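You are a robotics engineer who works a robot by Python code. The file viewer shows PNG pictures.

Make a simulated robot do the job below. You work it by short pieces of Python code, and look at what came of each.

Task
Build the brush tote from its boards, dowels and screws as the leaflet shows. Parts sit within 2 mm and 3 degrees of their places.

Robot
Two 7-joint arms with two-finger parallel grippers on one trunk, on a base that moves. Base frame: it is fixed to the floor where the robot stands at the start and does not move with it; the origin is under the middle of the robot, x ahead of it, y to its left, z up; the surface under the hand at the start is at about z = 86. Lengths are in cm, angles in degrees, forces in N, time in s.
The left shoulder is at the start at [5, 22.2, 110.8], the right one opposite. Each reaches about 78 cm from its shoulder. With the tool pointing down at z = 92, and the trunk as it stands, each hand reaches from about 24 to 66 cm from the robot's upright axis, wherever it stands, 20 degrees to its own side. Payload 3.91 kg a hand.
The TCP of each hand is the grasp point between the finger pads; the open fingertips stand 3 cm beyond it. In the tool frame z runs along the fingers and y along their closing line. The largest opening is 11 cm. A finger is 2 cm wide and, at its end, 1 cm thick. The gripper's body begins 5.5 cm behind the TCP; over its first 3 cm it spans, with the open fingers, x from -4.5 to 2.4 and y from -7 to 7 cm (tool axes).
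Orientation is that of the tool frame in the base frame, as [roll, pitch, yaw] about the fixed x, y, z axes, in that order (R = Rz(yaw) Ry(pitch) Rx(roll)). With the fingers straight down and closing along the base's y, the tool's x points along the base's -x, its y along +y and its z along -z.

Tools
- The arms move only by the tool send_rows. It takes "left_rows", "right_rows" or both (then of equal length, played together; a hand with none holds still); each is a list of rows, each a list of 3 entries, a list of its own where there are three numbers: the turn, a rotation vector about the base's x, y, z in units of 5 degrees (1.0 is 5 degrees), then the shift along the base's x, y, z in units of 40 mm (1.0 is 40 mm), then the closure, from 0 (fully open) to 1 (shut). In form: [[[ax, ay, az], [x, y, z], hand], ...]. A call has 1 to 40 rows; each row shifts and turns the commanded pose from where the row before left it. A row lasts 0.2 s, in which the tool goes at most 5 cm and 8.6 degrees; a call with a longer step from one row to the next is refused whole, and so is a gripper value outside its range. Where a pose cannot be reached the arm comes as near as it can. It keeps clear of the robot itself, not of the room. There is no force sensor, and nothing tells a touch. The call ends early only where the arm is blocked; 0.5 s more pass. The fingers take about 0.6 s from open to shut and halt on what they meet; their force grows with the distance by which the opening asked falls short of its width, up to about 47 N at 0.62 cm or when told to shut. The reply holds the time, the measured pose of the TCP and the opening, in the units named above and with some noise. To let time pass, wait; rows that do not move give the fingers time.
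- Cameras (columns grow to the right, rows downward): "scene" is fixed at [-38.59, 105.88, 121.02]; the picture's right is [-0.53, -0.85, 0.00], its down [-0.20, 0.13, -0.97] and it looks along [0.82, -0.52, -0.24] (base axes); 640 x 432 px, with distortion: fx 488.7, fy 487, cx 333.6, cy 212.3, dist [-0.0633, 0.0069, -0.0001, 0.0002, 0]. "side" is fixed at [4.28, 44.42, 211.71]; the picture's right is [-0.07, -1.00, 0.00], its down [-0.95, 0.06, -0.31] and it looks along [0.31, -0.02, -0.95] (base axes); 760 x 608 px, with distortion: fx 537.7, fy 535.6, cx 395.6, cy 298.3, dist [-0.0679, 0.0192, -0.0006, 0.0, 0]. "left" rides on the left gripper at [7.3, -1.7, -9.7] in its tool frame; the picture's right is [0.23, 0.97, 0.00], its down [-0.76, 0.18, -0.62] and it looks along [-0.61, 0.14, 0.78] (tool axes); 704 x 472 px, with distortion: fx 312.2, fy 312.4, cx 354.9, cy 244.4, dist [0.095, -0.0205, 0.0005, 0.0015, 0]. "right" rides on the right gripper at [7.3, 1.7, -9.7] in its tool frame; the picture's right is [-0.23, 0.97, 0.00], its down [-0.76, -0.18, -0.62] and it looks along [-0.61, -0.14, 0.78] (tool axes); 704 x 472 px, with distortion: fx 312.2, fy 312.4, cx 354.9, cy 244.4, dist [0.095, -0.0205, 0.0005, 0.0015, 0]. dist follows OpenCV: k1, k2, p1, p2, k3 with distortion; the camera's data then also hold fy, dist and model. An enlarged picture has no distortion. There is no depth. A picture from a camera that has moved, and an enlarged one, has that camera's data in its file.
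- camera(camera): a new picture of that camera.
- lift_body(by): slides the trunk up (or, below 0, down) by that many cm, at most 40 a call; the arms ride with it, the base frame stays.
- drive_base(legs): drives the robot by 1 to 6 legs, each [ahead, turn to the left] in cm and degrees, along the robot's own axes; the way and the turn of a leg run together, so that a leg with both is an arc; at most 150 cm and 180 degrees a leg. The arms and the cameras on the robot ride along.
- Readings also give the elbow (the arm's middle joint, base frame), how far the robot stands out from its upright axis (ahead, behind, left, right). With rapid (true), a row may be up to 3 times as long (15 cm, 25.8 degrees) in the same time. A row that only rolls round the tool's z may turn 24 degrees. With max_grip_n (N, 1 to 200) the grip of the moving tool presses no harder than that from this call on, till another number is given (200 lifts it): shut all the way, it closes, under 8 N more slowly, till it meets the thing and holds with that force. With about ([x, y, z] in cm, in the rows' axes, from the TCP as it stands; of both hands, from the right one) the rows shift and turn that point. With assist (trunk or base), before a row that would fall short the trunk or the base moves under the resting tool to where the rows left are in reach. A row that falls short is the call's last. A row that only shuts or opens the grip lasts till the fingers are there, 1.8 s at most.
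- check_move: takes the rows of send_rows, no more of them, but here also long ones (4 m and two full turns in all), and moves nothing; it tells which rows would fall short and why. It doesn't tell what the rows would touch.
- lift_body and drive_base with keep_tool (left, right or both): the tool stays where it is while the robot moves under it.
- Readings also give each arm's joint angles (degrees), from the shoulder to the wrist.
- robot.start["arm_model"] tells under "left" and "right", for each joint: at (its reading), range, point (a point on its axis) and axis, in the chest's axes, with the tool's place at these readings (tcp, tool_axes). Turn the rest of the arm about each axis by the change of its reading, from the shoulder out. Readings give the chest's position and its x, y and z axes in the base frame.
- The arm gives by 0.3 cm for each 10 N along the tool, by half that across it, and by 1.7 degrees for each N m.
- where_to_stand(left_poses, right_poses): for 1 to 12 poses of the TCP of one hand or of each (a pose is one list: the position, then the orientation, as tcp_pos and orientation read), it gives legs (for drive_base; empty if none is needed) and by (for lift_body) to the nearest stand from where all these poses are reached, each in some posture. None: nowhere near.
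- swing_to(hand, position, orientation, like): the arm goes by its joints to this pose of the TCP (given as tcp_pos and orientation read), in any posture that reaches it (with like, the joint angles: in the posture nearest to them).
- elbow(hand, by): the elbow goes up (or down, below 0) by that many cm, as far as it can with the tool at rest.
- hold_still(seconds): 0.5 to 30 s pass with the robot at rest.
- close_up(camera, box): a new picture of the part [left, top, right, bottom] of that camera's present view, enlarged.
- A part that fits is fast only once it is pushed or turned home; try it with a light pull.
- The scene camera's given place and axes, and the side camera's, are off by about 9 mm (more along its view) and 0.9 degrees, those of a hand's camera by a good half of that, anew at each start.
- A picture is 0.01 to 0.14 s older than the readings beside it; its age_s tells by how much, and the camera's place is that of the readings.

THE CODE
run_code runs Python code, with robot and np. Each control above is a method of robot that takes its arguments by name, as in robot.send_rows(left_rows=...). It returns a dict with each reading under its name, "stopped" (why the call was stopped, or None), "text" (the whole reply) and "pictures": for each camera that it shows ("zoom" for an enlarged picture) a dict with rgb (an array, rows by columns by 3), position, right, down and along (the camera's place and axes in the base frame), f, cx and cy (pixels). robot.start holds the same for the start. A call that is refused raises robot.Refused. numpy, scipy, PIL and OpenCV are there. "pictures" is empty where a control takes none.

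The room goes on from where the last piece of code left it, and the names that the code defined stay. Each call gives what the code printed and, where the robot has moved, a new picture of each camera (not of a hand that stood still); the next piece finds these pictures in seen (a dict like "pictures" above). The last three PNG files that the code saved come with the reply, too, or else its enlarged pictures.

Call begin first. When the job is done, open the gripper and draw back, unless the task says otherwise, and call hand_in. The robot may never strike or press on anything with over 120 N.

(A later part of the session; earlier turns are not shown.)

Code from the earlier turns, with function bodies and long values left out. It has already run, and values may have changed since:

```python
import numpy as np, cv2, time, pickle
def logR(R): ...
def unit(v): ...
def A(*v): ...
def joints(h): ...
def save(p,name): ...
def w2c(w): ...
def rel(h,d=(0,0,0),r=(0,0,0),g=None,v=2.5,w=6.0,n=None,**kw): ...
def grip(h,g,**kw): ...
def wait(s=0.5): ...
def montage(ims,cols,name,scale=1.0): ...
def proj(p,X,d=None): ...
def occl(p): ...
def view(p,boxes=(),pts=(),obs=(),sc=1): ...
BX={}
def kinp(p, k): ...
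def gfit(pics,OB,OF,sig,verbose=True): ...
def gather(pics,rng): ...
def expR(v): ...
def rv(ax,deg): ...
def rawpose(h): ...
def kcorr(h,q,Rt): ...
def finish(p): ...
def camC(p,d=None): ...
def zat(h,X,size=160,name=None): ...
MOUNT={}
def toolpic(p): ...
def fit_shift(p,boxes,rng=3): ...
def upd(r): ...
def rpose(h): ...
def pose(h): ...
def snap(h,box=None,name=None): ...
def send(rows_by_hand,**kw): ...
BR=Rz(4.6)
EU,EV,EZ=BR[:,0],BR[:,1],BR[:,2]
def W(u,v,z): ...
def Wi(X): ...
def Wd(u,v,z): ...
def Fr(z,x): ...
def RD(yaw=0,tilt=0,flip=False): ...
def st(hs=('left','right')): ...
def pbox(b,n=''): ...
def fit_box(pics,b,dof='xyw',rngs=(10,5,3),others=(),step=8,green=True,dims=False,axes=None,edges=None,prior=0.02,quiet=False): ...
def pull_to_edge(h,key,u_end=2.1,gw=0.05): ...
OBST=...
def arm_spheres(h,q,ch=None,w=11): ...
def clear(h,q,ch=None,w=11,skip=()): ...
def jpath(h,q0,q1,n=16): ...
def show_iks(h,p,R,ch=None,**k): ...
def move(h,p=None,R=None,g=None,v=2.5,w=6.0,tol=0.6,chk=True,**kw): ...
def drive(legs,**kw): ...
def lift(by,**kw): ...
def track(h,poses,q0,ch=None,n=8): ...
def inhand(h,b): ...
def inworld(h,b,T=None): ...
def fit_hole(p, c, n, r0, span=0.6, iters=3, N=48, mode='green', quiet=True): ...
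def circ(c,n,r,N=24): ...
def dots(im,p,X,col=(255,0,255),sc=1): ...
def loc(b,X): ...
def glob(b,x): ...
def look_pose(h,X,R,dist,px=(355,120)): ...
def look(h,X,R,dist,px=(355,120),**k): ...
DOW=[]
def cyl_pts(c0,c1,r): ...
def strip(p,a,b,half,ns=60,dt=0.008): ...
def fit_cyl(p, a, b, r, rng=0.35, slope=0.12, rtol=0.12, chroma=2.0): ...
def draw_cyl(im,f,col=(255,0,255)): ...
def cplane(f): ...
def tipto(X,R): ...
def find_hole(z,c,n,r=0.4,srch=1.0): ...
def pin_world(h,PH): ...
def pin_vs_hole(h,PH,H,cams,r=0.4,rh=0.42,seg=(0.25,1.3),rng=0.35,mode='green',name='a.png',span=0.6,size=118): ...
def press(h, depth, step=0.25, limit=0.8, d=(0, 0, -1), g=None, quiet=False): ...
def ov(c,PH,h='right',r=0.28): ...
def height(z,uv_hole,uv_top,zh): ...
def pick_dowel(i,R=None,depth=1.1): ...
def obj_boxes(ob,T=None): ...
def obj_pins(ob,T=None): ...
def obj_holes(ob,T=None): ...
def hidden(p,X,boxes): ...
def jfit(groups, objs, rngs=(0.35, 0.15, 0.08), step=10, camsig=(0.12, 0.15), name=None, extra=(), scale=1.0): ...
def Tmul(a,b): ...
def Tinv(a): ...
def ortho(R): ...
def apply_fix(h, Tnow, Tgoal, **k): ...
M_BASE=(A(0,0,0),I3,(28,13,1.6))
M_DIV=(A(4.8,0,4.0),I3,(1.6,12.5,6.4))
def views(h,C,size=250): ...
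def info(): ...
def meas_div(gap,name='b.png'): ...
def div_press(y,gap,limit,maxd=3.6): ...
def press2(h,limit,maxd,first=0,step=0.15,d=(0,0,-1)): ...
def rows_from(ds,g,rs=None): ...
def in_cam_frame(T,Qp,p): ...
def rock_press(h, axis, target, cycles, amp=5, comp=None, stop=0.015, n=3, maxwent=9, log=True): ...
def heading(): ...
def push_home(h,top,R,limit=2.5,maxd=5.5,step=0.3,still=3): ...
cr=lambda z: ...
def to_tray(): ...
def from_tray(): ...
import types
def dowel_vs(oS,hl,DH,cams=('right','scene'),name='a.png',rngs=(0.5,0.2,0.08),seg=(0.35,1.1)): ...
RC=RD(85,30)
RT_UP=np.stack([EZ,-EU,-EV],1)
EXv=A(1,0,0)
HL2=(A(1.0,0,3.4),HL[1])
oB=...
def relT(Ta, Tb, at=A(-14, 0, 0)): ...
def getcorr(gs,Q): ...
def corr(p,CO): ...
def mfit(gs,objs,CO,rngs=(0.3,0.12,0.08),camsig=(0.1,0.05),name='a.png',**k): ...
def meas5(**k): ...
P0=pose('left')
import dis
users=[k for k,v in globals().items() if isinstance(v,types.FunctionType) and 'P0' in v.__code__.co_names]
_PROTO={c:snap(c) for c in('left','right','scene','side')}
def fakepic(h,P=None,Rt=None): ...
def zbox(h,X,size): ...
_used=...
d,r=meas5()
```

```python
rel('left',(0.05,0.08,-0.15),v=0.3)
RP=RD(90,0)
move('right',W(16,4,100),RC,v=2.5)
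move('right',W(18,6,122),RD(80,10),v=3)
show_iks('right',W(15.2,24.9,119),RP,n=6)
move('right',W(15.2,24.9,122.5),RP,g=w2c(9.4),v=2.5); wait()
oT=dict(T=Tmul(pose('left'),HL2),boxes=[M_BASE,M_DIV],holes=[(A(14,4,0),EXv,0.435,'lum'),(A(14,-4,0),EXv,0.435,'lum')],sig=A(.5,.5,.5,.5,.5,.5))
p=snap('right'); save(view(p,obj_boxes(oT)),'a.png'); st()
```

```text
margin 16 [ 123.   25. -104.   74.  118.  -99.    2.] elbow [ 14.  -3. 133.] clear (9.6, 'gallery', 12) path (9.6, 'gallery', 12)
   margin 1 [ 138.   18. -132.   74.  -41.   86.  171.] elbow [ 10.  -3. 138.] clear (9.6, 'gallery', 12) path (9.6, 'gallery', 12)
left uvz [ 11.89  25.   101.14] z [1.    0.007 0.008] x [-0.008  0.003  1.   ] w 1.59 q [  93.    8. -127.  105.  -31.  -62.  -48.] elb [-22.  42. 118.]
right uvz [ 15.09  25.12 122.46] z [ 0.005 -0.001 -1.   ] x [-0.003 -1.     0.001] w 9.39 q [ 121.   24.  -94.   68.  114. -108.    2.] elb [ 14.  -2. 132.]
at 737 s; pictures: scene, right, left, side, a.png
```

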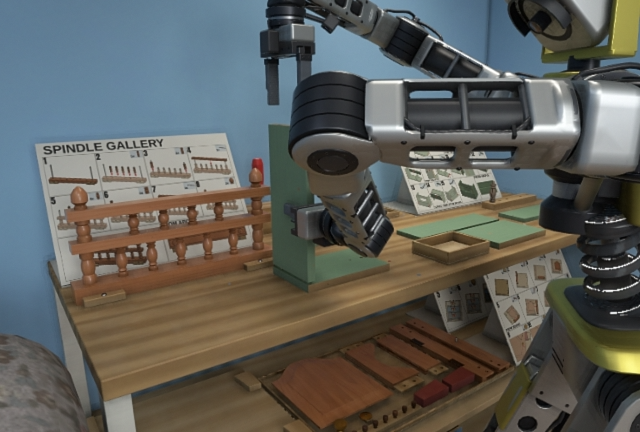

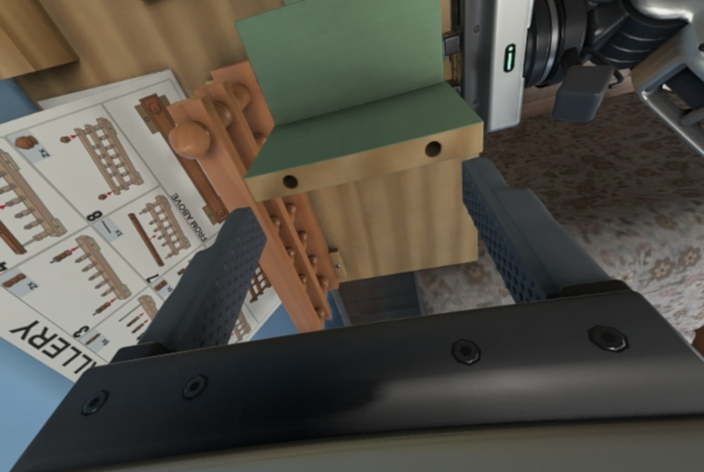

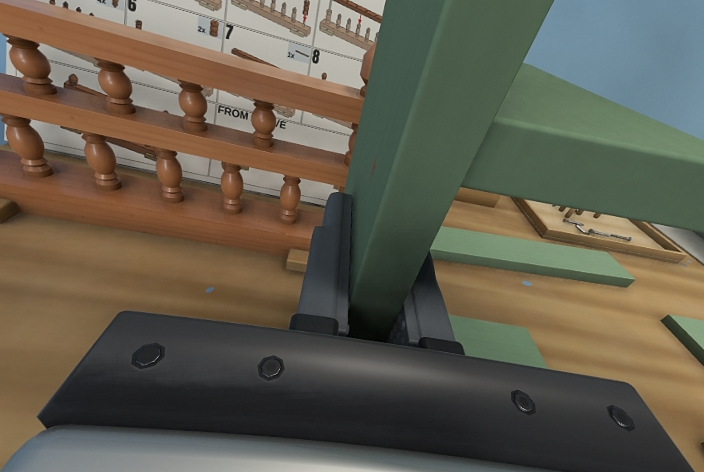

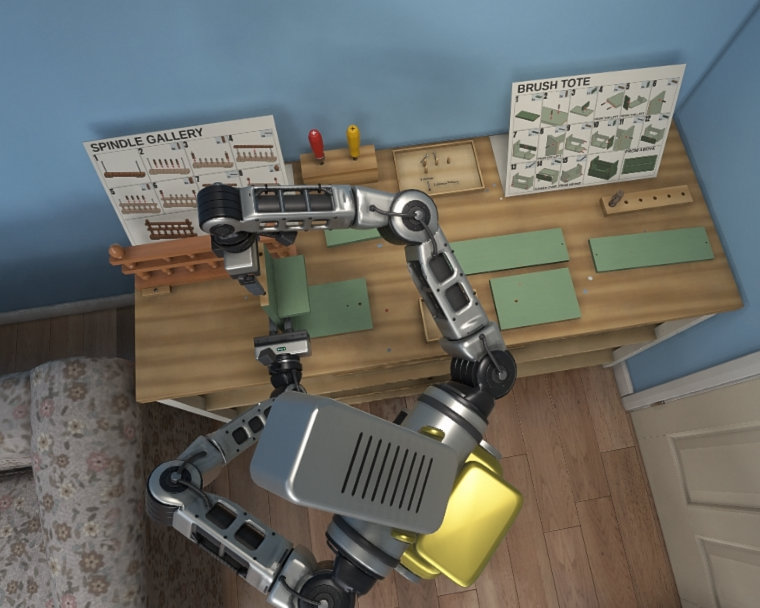

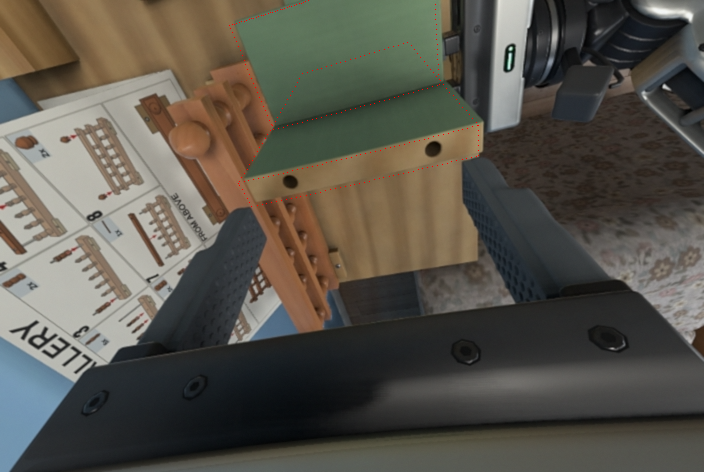

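```python
Ts,Q=jfit([[p]],[oT],camsig=(0.01,0.01)); top=Ts[0][0]+Ts[0][1]@A(14,0,0); print(Wi(top),BR.T@logR(Ts[0][1]@RT_UP.T))
assert np.linalg.norm(top-W(15.2,25,116.2))<0.7
move('right',top+A(0,0,3.5),RP,v=1)
PL0=pose('left')
done,lag=press('right',1.2,step=0.2,limit=0.2)
went=rock_press('right',EV,2.3,5,amp=4,comp=heading()*0.12)
rel('right',(0,0,1.0),v=0.6); wait()
print('left moved',BR.T@(pose('left')[0]-PL0[0]),BR.T@logR(pose('left')[1]@PL0[1].T))
z=zat('scene',W(13,24.9,89),107,'a.png')
```

```text
jfit edges 103 pins 0 holes 2 med 0.019 inl 0.84
[ 14.896  24.969 116.018] [-0.35  -0.191  0.18 ]
press (sent,lag): [(0.2, 0.12), (0.4, -0.05), (0.6, 0.05), (0.8, 0.21)] side [0.16 0.2  0.  ]
  cycle 0 went 0.49 lag 2.22 tilts [0.3, -0.5, -0.0]
  cycle 1 went 0.59 lag 2.20 tilts [0.2, -0.2, 0.2]
  cycle 2 went 0.42 lag 2.47 tilts [0.4, -0.1, 0.1]
  cycle 3 went 0.42 lag 2.47 tilts [0.3, -0.2, 0.1]
left moved [ 0.011  0.129 -0.46 ] [0.27  0.292 0.401]
at 762 s; pictures: scene, right, left, side, a.png
```

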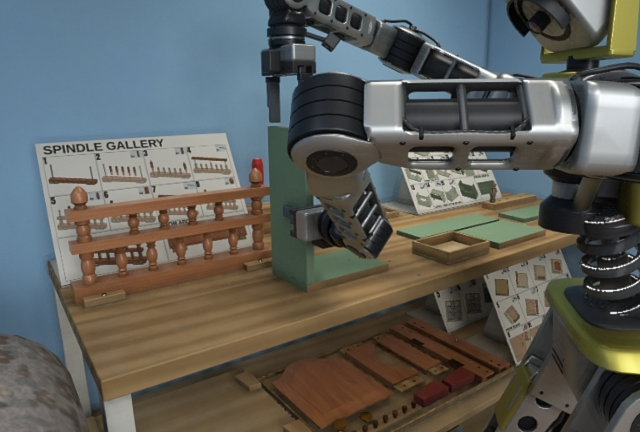

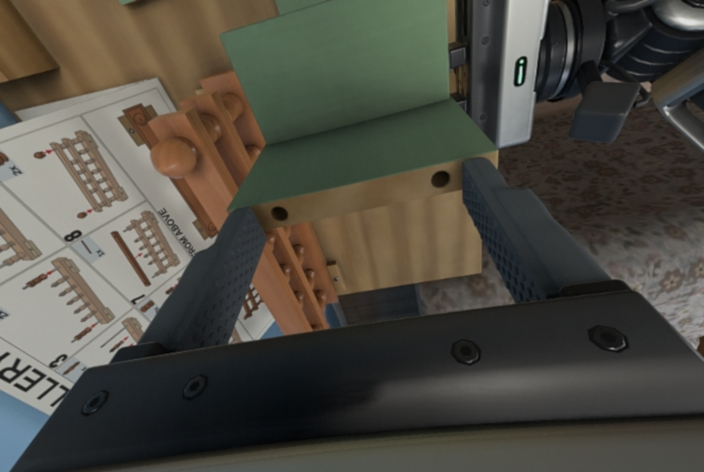

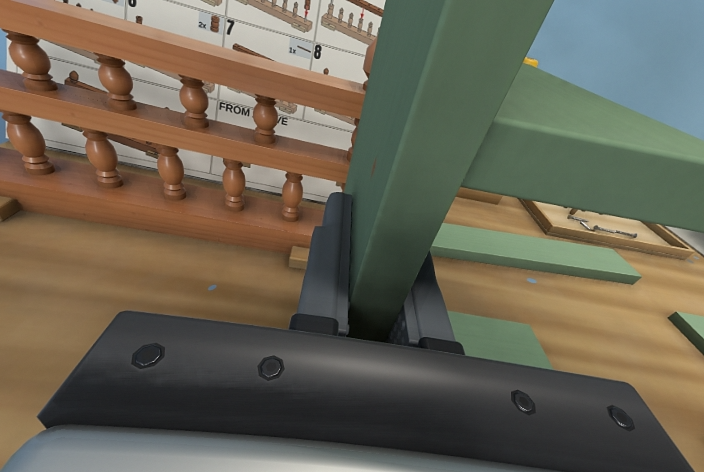

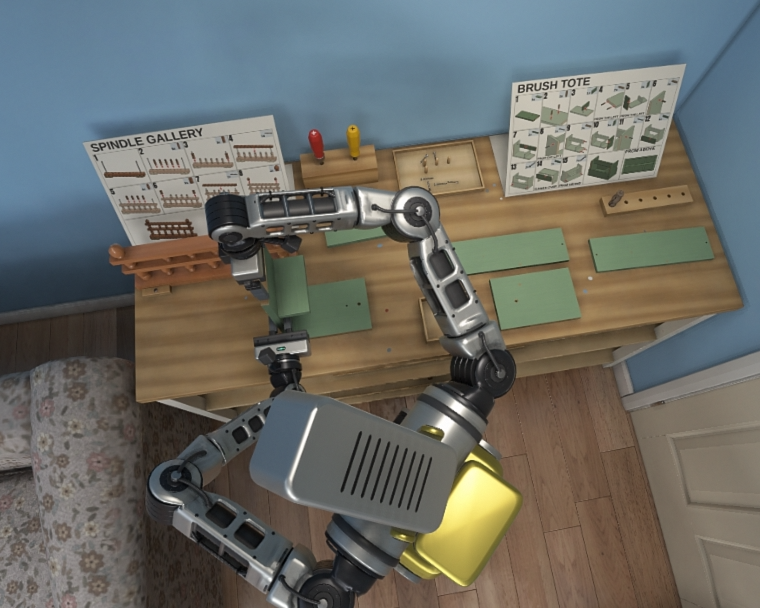

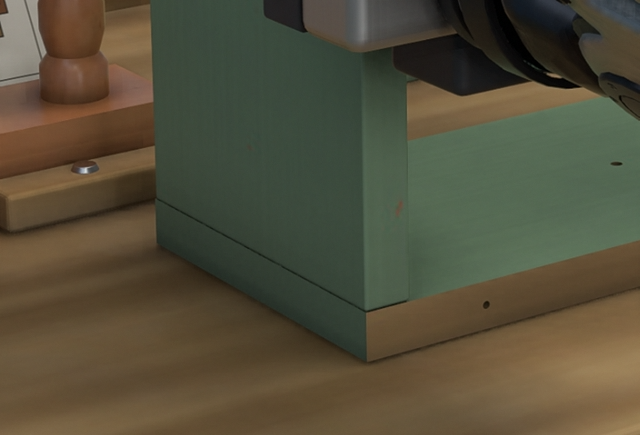

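```python
rel('right',(0,0,3),v=1.5)
move('right',W(22,8,124),RD(55,10),v=3,w=8)
HL3=Tmul(Tinv(pose('left')),(W(15.2,24.95,101.75),RT_UP)); PLH=pose('left'); QLH=joints('left')
grip('left',w2c(4.5)); rel('left',-EU*9,v=1.5)
move('right',W(34,-8,112),RD(30,15),v=4,w=8)
for i in (2,5,6,7): print(i,Wi(DOW[i]).round(2))
p=look('right',W(48,-16,87),RD(0,15),19,px=(355,150)); save(view(p,pts=[DOW[i] for i in(2,5,6,7)]),'a.png')
z=zat('right',W(49.5,-16,87),300,'b.png')
```

```text
2 [ 51.03 -20.67  89.39]
5 [ 51.02 -17.42  89.36]
6 [ 49.   -14.2   89.44]
7 [ 51.04 -14.19  89.43]
at 773 s; pictures: scene, right, left, side, a.png, b.png
```

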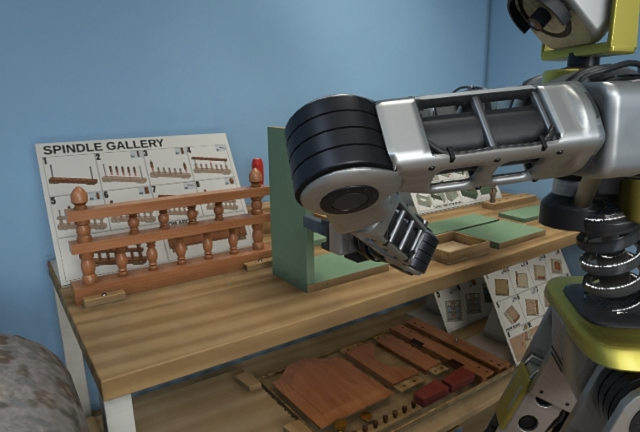

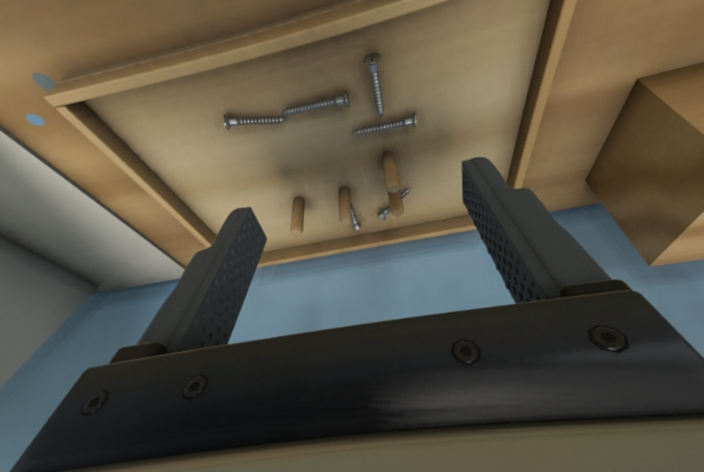

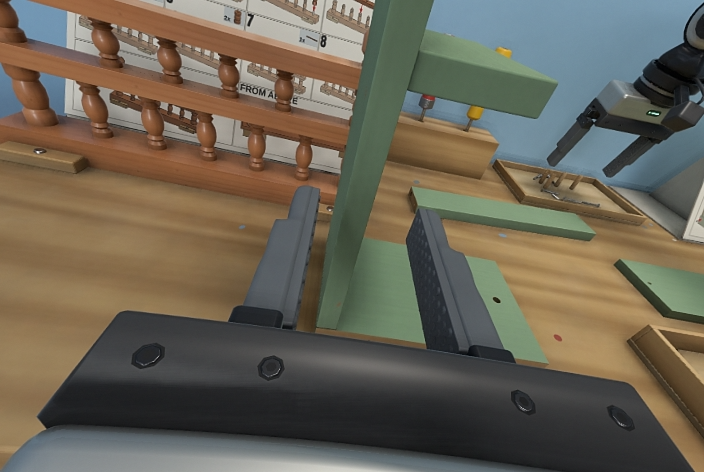

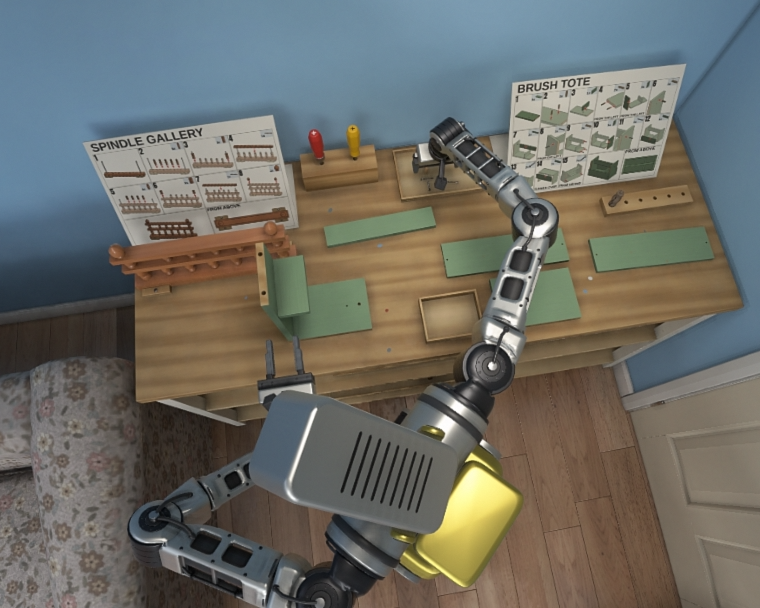

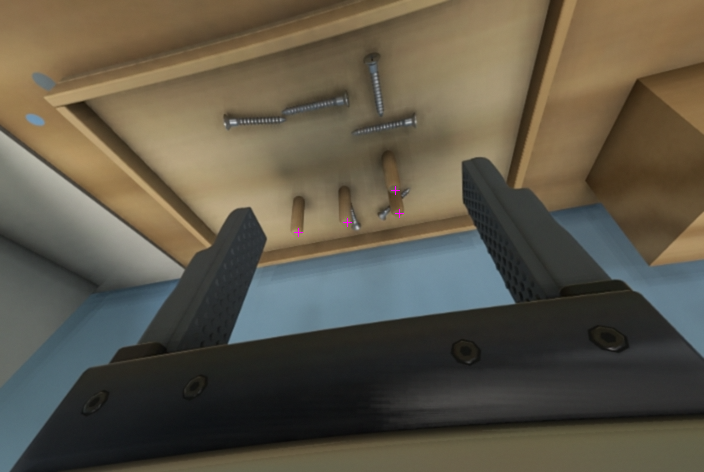

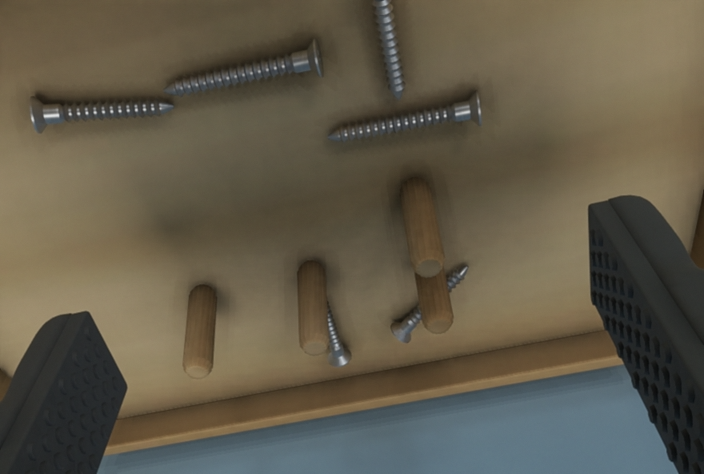

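```python
DH=pick_dowel(6)
move('right',W(34,-8,104),RD(30,15),v=3,w=8)
RLC=RD(-10,50)
X=tipto(W(2,13,93),RLC)
print(track('left',[(W(1,20,100),RD(-5,70,True)),(X,RD(-10,50,True))],joints('left')))
print(BR.T@RD(-10,50,True)); print(BR.T@RD(0,90,True))
```

```text
dowel off -0.09 tilt -0.1 r 0.405 score 3.5
  width 0.61 [array([-0.205,  0.02 ,  1.92 ]), array([0.575, 0.02 , 4.816])]
[(12, [81, 25, -110, 132, -6, -59, -88]), (12, [78, 12, -106, 128, 20, -66, -102])]
[[ 0.633 -0.174  0.754]
 [-0.112 -0.985 -0.133]
 [ 0.766  0.    -0.643]]
[[ 0.  0.  1.]
 [ 0. -1. -0.]
 [ 1.  0. -0.]]
at 781 s; pictures: scene, right, side, c.png
```

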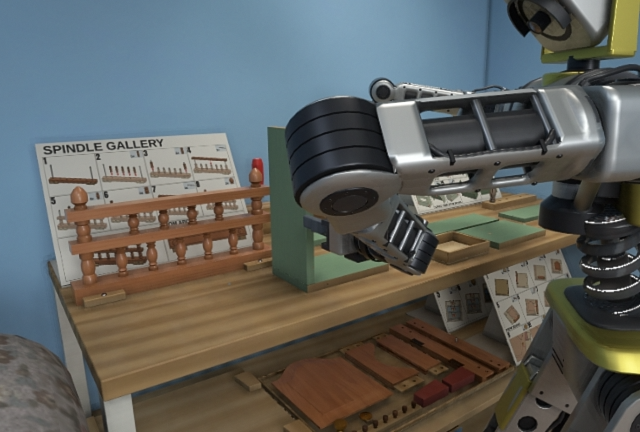

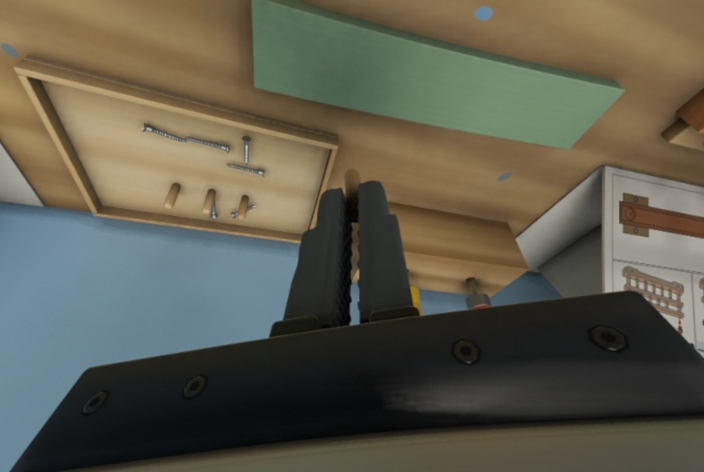

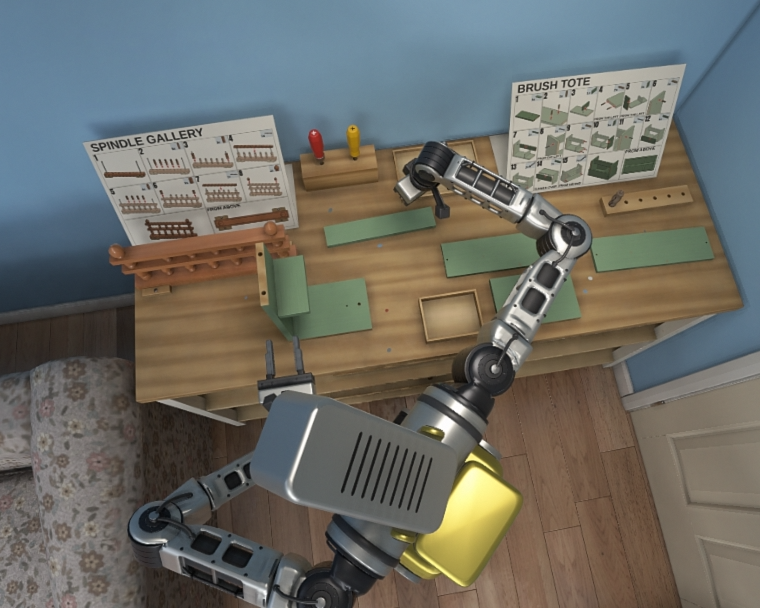

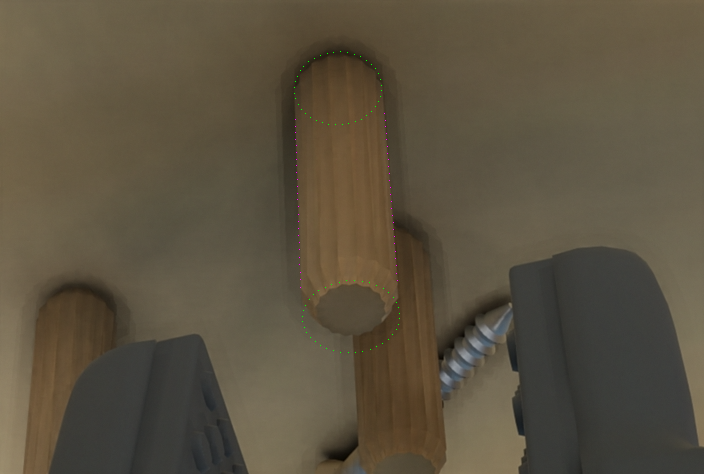

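```python
RLC=RD(-12,90,True)
move('left',W(1,21,98),RD(-6,90,True),v=2)
move('left',W(2,14,93),RLC,g=0,v=2)
RI=RD(75,15); H=W(15.2,7.95,87.55)
def pin_to(h,PH,X,R,which=1): return np.array(X)-R@PH[which]
move('right',pin_to('right',DH,H+A(0,0,8)-EV*3,RI),RI,v=2.5)
move('right',pin_to('right',DH,H+A(0,0,1.6),RI),RI,v=1.5); wait()
zs=[zat(c,H+A(0,0,1),150) for c in('right','left')]
montage([dots(view(z),z,circ(H,EZ,0.42,40)) for z in zs],2,'a.png'); st()
```

```text
left uvz [ 1.99 13.91 92.97] z [ 0.977 -0.211  0.002] x [-0.001  0.003  1.   ] w 11.01 q [  70.   11. -128.  114.  -52.  -64.  -60.] elb [-25.  42. 107.]
right uvz [15.03  7.4  93.95] z [ 0.06   0.251 -0.966] x [-0.247 -0.934 -0.258] w 0.61 q [ 86.  76. -98. 129.  75. -67.  26.] elb [ 17. -26. 117.]
at 790 s; pictures: scene, right, left, side, a.png
```

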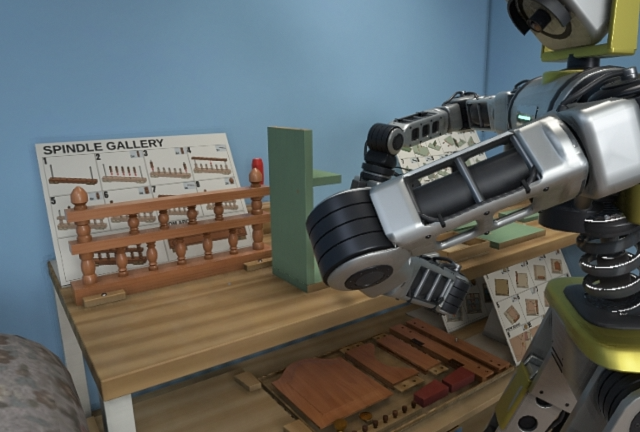

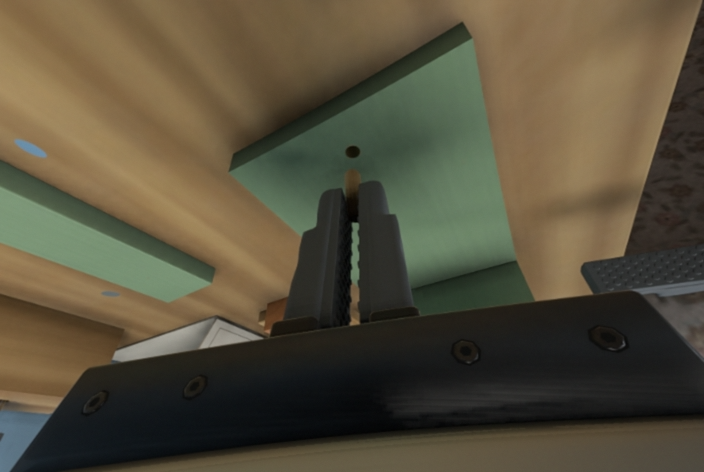

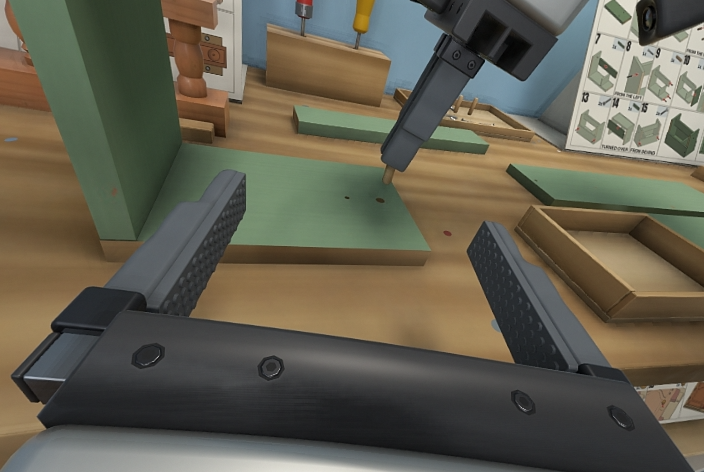

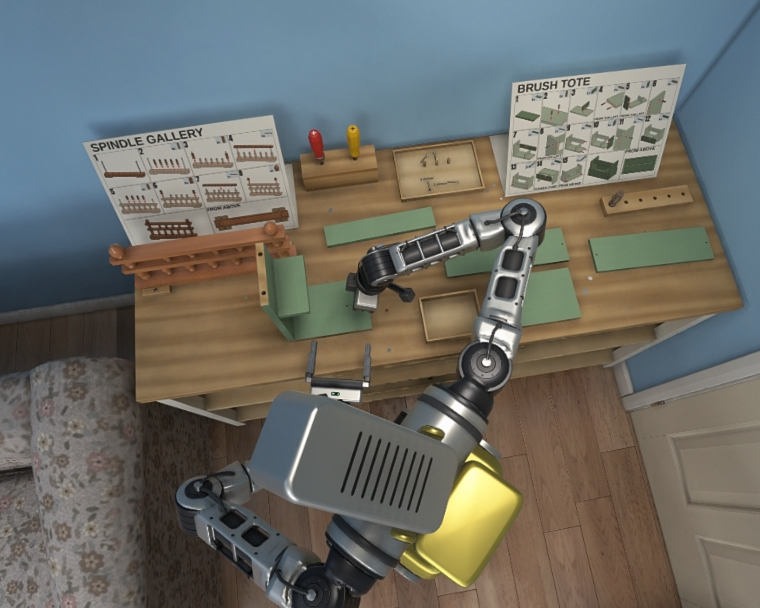

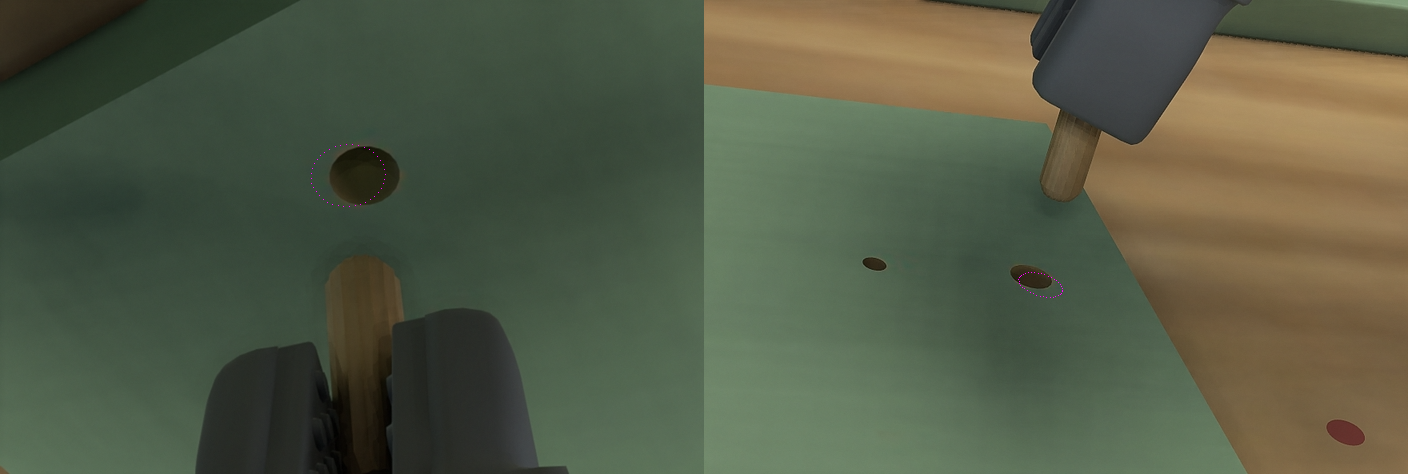

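```python
def pvh(h,PH,H,cams,r=0.4,rh=0.42,seg=(0.4,1.2),mode='green',name='a.png',size=118,HC=None,rngs=None):
    # pin in hand h against an upright hole; HC keeps each camera's own place of the hole
    N=[];E=[];ims=[];T=[]; HC={} if HC is None else HC
    for c in cams:
        top,bot=pin_world(h,PH); z=zat(c,(H+bot)/2+A(0,0,0.4),size if c in MOUNT else 107); top,bot=pin_world(h,PH); d=unit(top-bot)
        hf=fit_hole(z,HC[c],EZ,rh,span=0.4,mode=mode) if c in HC else find_hole(z,H,EZ,rh,0.6)
        if hf is not None and hf[3]>0.45 and abs(hf[1]-rh)<0.06: HC[c]=hf[0]
        else: print('  (hole kept)',hf and hf[1:]); hf=(HC[c],rh,0,0)
        b0=bot if c==h else bot+HC[c]-HC[h]
        f=fit_cyl(z,b0+d*seg[0],b0+d*seg[1],r,rng=0.1 if c==h else 0.3,slope=0.06,rtol=0.08)
        dd=unit(f['b']-f['a']); b=f['a']-dd*seg[0]; n=unit(np.cross(EZ,b-z['o'])); n*=np.sign(n@f['n'])
        e=(hf[0]-b)@n; N.append(n[:2]); E.append(e); T.append(np.degrees(dd@n))
        print('  %s: off %.3f tilt %.1f r %.3f score %.1f | hole r %.3f use %.2f | pin shift %.2f'%(c,e,T[-1],f['r'],f['score'],hf[1],hf[3],f['off']))
        im=draw_cyl(view(z),f); dots(im,z,circ(hf[0],EZ,hf[1],50),(255,255,0)); dots(im,z,circ(b,dd,r*0.7,30),(0,255,255)); ims.append(im)
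    if name: montage(ims,2,name)
    s=np.linalg.lstsq(np.array(N),np.array(E),rcond=None)[0]; s=A(s[0],s[1],HC[h][2]-pin_world(h,PH)[1][2]); print('  hole - pin',(BR.T@s).round(3)); return s
HC={}
s=pvh('right',DH,H,('right','left'),HC=HC)
assert np.hypot(*s[:2])<0.4
rel('right',(s[0],s[1],s[2]+0.75),v=0.5); wait()
s=pvh('right',DH,H,('right','left'),HC=HC,name='b.png')
```

```text
right: off 0.129 tilt 0.3 r 0.402 score 2.7 | hole r 0.401 use 0.81 | pin shift -0.03
  left: off 0.017 tilt -0.2 r 0.399 score 4.9 | hole r 0.411 use 0.92 | pin shift -0.10
  hole - pin [-0.111  0.068 -1.595]
  right: off 0.015 tilt -0.0 r 0.401 score 2.6 | hole r 0.404 use 0.83 | pin shift -0.03
  left: off -0.034 tilt -0.1 r 0.400 score 4.4 | hole r 0.409 use 0.90 | pin shift -0.03
  hole - pin [-0.028 -0.024 -0.826]
at 791 s; pictures: scene, right, side, a.png, b.png
```

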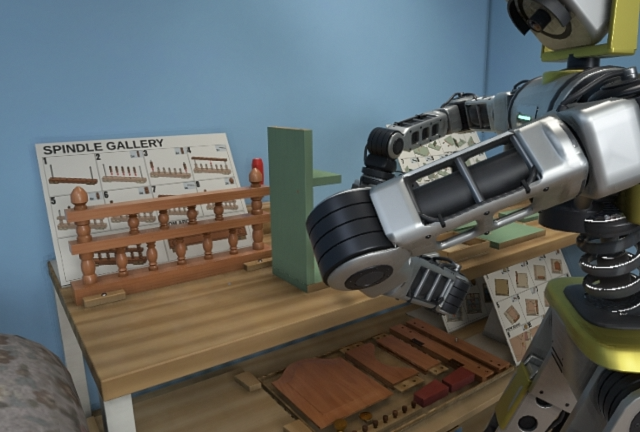

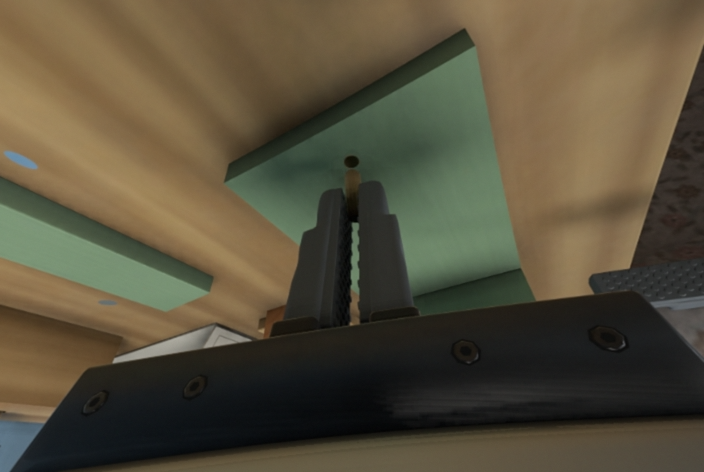

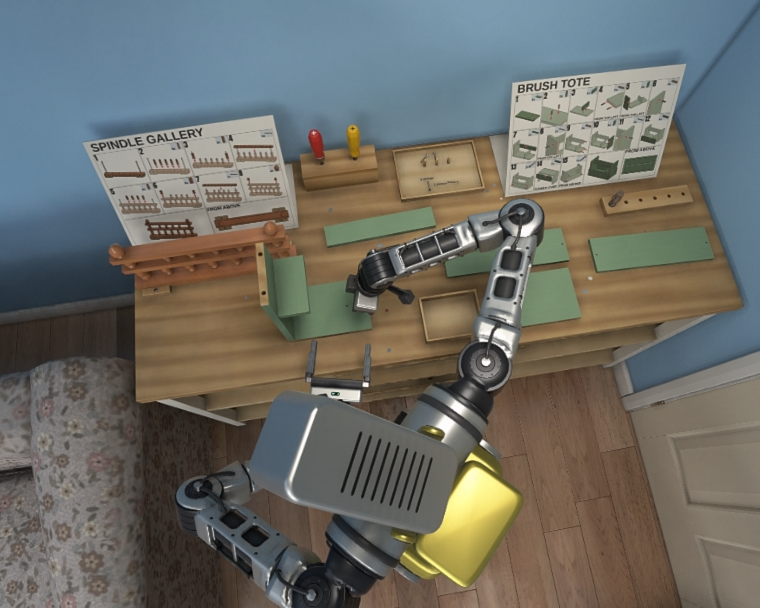

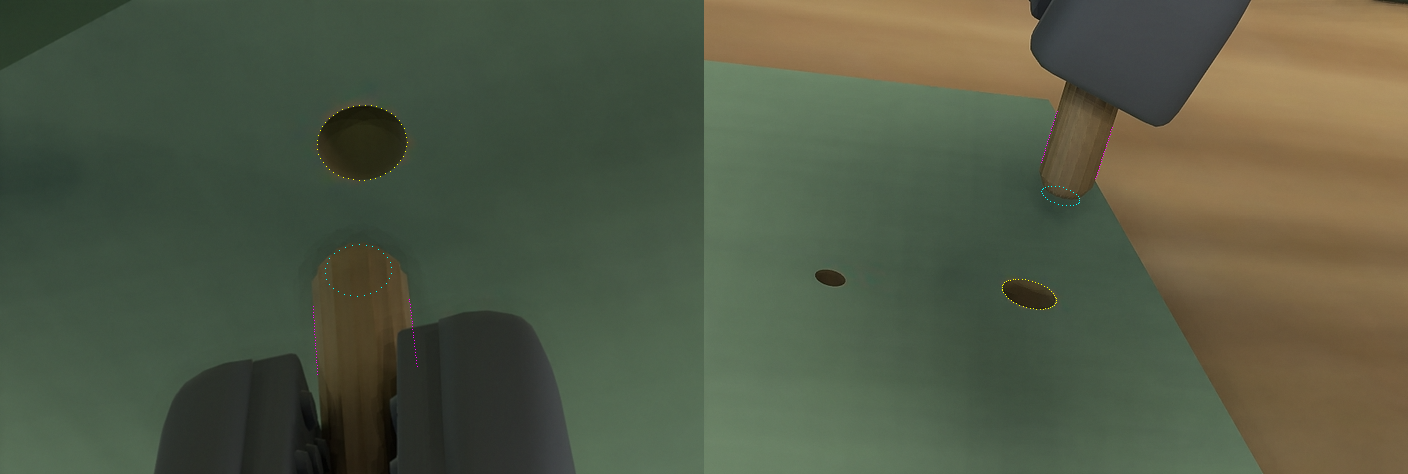

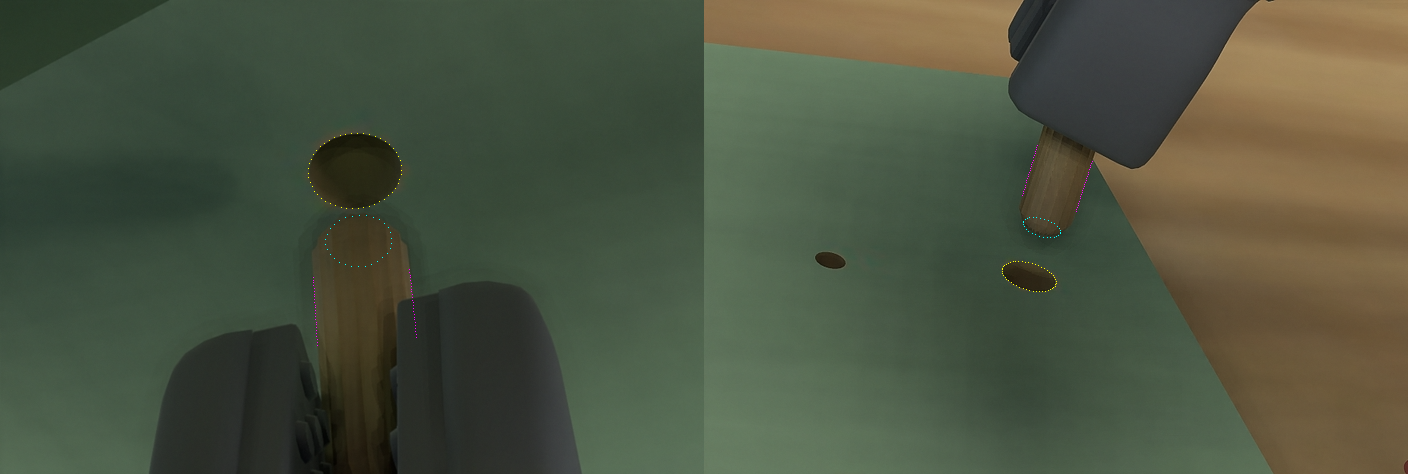

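```python
rel('right',(s[0],s[1],s[2]+0.25),v=0.4)
done,lag=press('right',1.9,step=0.25,limit=0.75)
dep=HC['right'][2]-pin_world('right',DH)[1][2]; print('depth',dep)
rel('right',(0,0,max(0,lag-0.1)),v=0.4); wait()
zs=[zat('left',H+A(0,0,1),118)]
assert dep>0.5
grip('right',w2c(2.2)); rel('right',(0,0,2.5),v=1)
tz=push_home('right',HC['right']+A(0,0,3-dep),RD(75,3),limit=1.8); print(tz-HC['right'][2]); wait()
zs.append(zat('left',H+A(0,0,1),118)); 
z=zs[1]; im=view(z); dots(im,z,circ(HC['left']+A(0,0,1.93),EZ,0.27,40)); dots(im,z,circ(HC['left'],EZ,0.41,40),(255,255,0)); montage([zs[0],im],2,'a.png')
```

```text
press (sent,lag): [(0.25, -0.08), (0.5, -0.03), (0.75, 0.19), (1.0, 0.23), (1.25, 0.38), (1.5, 0.5), (1.75, 0.67), (1.9, 0.71)] side [-0.13 -0.07  0.  ]
depth 0.9620119484084455
(went,lag) [(0.29, 0.01), (0.46, 0.14), (0.47, 0.43), (0.48, 0.72), (0.71, 0.79), (0.76, 1.04), (0.76, 1.34), (0.68, 1.72), (0.68, 1.85)]
1.8230761523679035
at 808 s; pictures: scene, right, side, a.png
```

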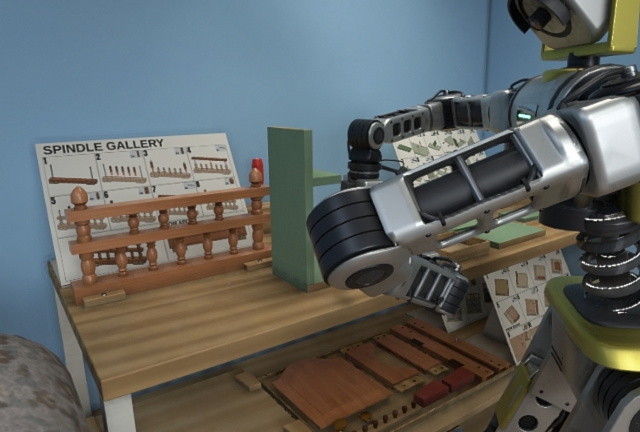

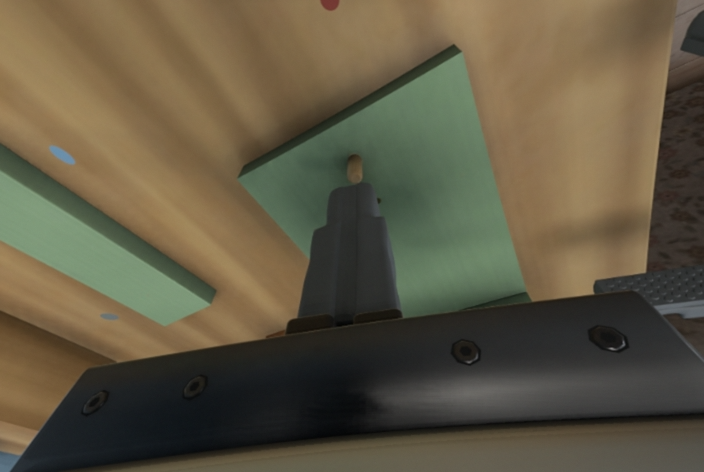

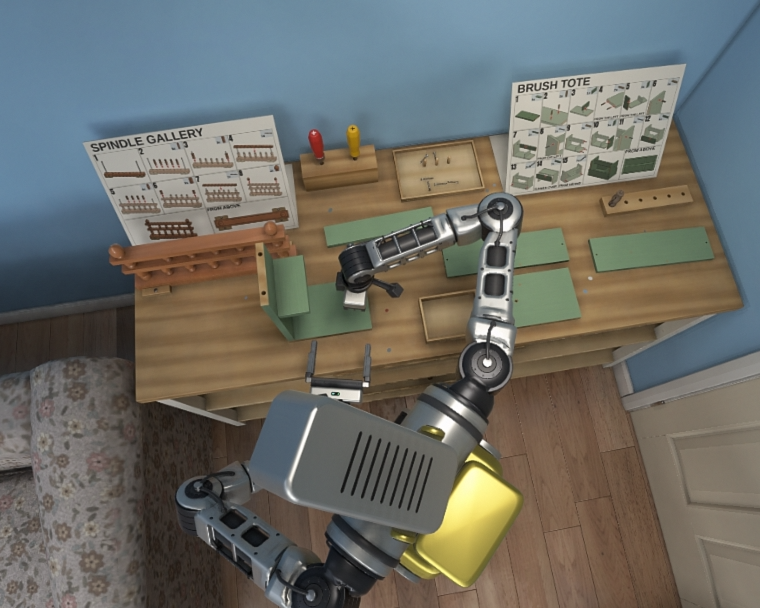

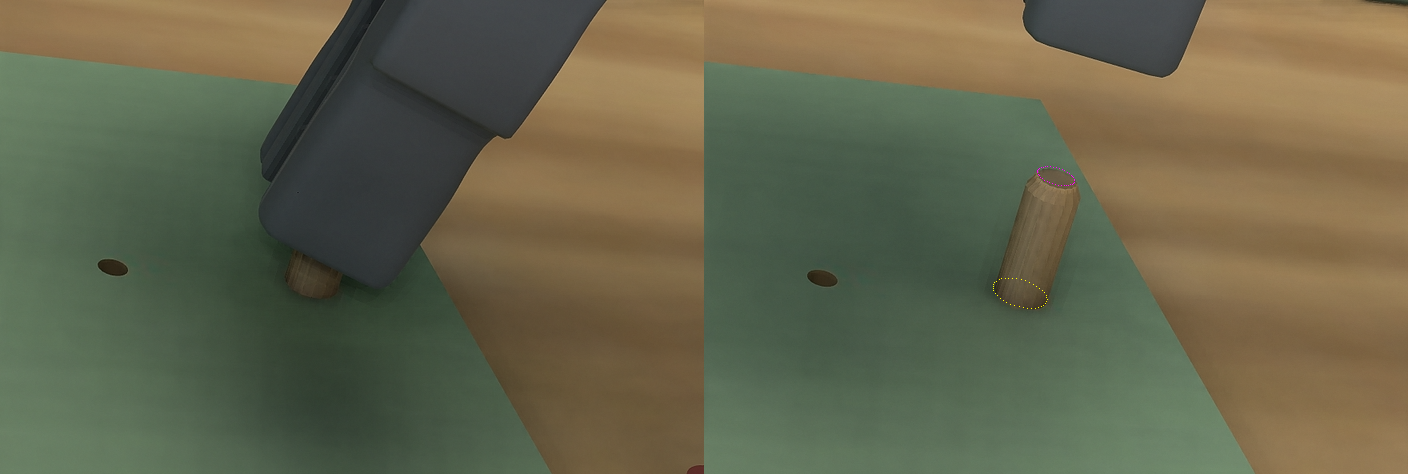

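```python
move('right',W(18,2,102),RD(80,15),v=2)
OBST['asm_base']=(8.7,21.7,24.1,25.8,86,116); OBST['asm_div']=(8.9,21.5,17.7,24.1,105.7,107.4)
pbox(BX['handle'])
RHP=RD(90,30)
print('pick'); show_iks('right',tipto(W(34.9,-3,86.6),RHP),RHP,n=6)
RHI=RD(0,60,True)
print('insert'); show_iks('left',tipto(W(15.6,9.45,105),RHI),RHI,n=10)
res=[]
for (cu,cv) in((0,18),(2,20),(-2,22),(0,25),(4,18),(-4,26)):
  for cz in(104,112,120):
    for ph in(105,120,135):
        l=Wd(np.cos(np.radians(ph)),np.sin(np.radians(ph)),0); c=W(cu,cv,cz); Rr=RD(ph,30); Rl=RD(ph-180,30); out=[]
        for h,p_,R_ in(('right',tipto(c-3*l,Rr),Rr),('left',tipto(c+3*l,Rl),Rl)):
            t=track(h,[(p_,R_)],joints(h),n=6)[0]; out+=[t[0],clear(h,np.array(t[1],float),w=8)[0]]
        res.append((min(out[0],out[2]),cu,cv,cz,ph,out))
for r_ in sorted(res,key=lambda x:-x[0])[:14]: print(r_)
```

```text
c [34.9   0.09 86.9 ] X [ 0.052 -0.999  0.   ] Y [0.999 0.052 0.   ] Z [0. 0. 1.] [27.88  5.47  1.4 ]
pick
   margin 56 [ 69.  85. -91.  82. -59.  50. 116.] elbow [ 14. -30. 117.] clear (-1.1, 'boards', 14) path (-1.1, 'boards', 14)
   margin 45 [ 60.  85. -82.  82. 119. -51. -63.] elbow [ 14. -30. 116.] clear (-1.1, 'boards', 14) path (-1.1, 'boards', 14)
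   margin 38 [  2.  62.   6.  82. -94.  77. 123.] elbow [ 10. -29. 105.] clear (-1.1, 'boards', 14) path (-1.1, 'boards', 14)
   margin 24 [  87.    9.  112.   82.  -70.  -91. -140.] elbow [ 15.   4. 116.] clear (-1.1, 'boards', 14) path (-1.1, 'boards', 14)
   margin 20 [-46. 110.   2.  82. -22.  38.  95.] elbow [ 16. -26. 124.] clear (-1.1, 'boards', 14) path (-1.1, 'boards', 14)
insert
   margin 14 [ 89.  -9. -93. 104.  29. -69. -99.] elbow [-16.  35. 117.] clear (0.8, 'asm_div', 13) path (-1.3, 'asm_div', 13)
   margin 12 [ 102.  -11. -102.  104. -146.   62.   94.] elbow [-16.  34. 124.] clear (0.8, 'asm_div', 13) path (0.8, 'asm_div', 13)
(13, 2, 20, 104, 135, [14, -0.9, 13, 5.0])
(13, 4, 18, 112, 120, [13, 4.6, 14, 1.8])
(13, 4, 18, 120, 105, [13, 8.6, 13, 3.7])
(12, 2, 20, 112, 120, [13, 3.8, 12, 3.4])
(12, 0, 25, 104, 120, [12, 0.1, 12, 6.8])
(12, 4, 18, 104, 120, [12, -0.1, 16, 1.0])
(12, 4, 18, 104, 135, [15, -0.7, 12, 2.8])
(12, 4, 18, 120, 120, [14, 7.4, 12, 4.9])
(11, 2, 20, 104, 120, [11, -0.1, 15, 3.4])
(11, 2, 20, 120, 105, [12, 6.8, 11, 4.8])
(11, 2, 20, 120, 120, [14, 5.9, 11, 5.5])
(11, 0, 25, 112, 105, [11, 2.7, 12, 5.2])
(11, 0, 25, 112, 120, [13, 1.1, 11, 6.7])
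(10, 0, 18, 112, 120, [10, 4.9, 11, 5.3])
at 810 s; pictures: scene, right, side
```

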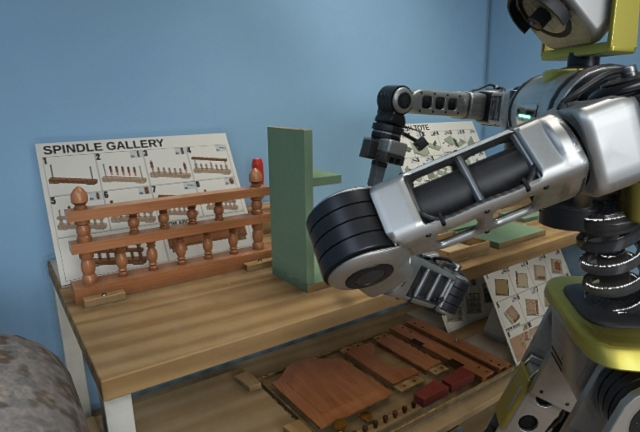

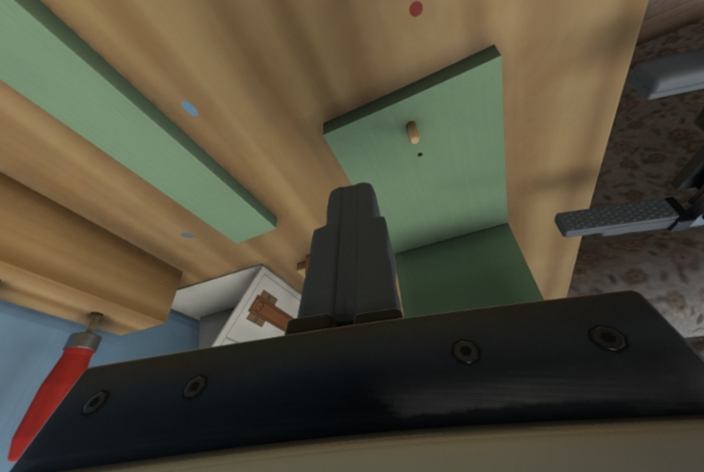

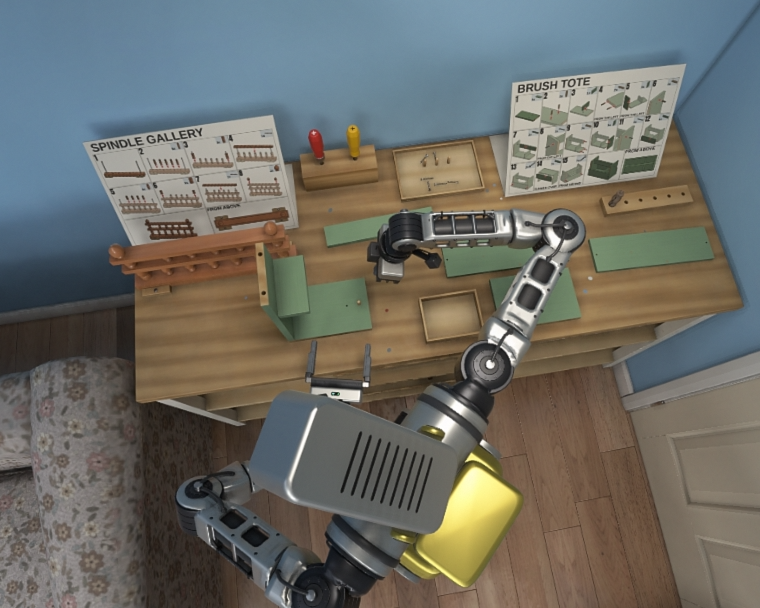

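```python
RHP=RD(93,30)
move('right',tipto(W(33,-6,99),RHP),RHP,g=w2c(8.5),v=3); wait()
p1=snap('right')
move('right',tipto(W(34.9,-6,93),RHP),RHP,v=2); wait()
p2=snap('right')
b=BX['handle']; b=[b[0].copy(),b[1],A(28,5.5,1.6)]; b[0][2]=86.75
b,ob=fit_box([p1,p2],b,dof='xyzw',dims=True); pbox(b)
montage([view(p1,[b]),view(p2,[b])],2,'a.png')
```

```text
fit n=152 med 0.49 px, inl 0.87
 c [ 35.29 -11.21  87.58] X [ 0.051 -0.999  0.   ] Y [0.999 0.051 0.   ] Z [0. 0. 1.] [48.56  5.27  1.01]
at 815 s; pictures: scene, right, side, a.png
```

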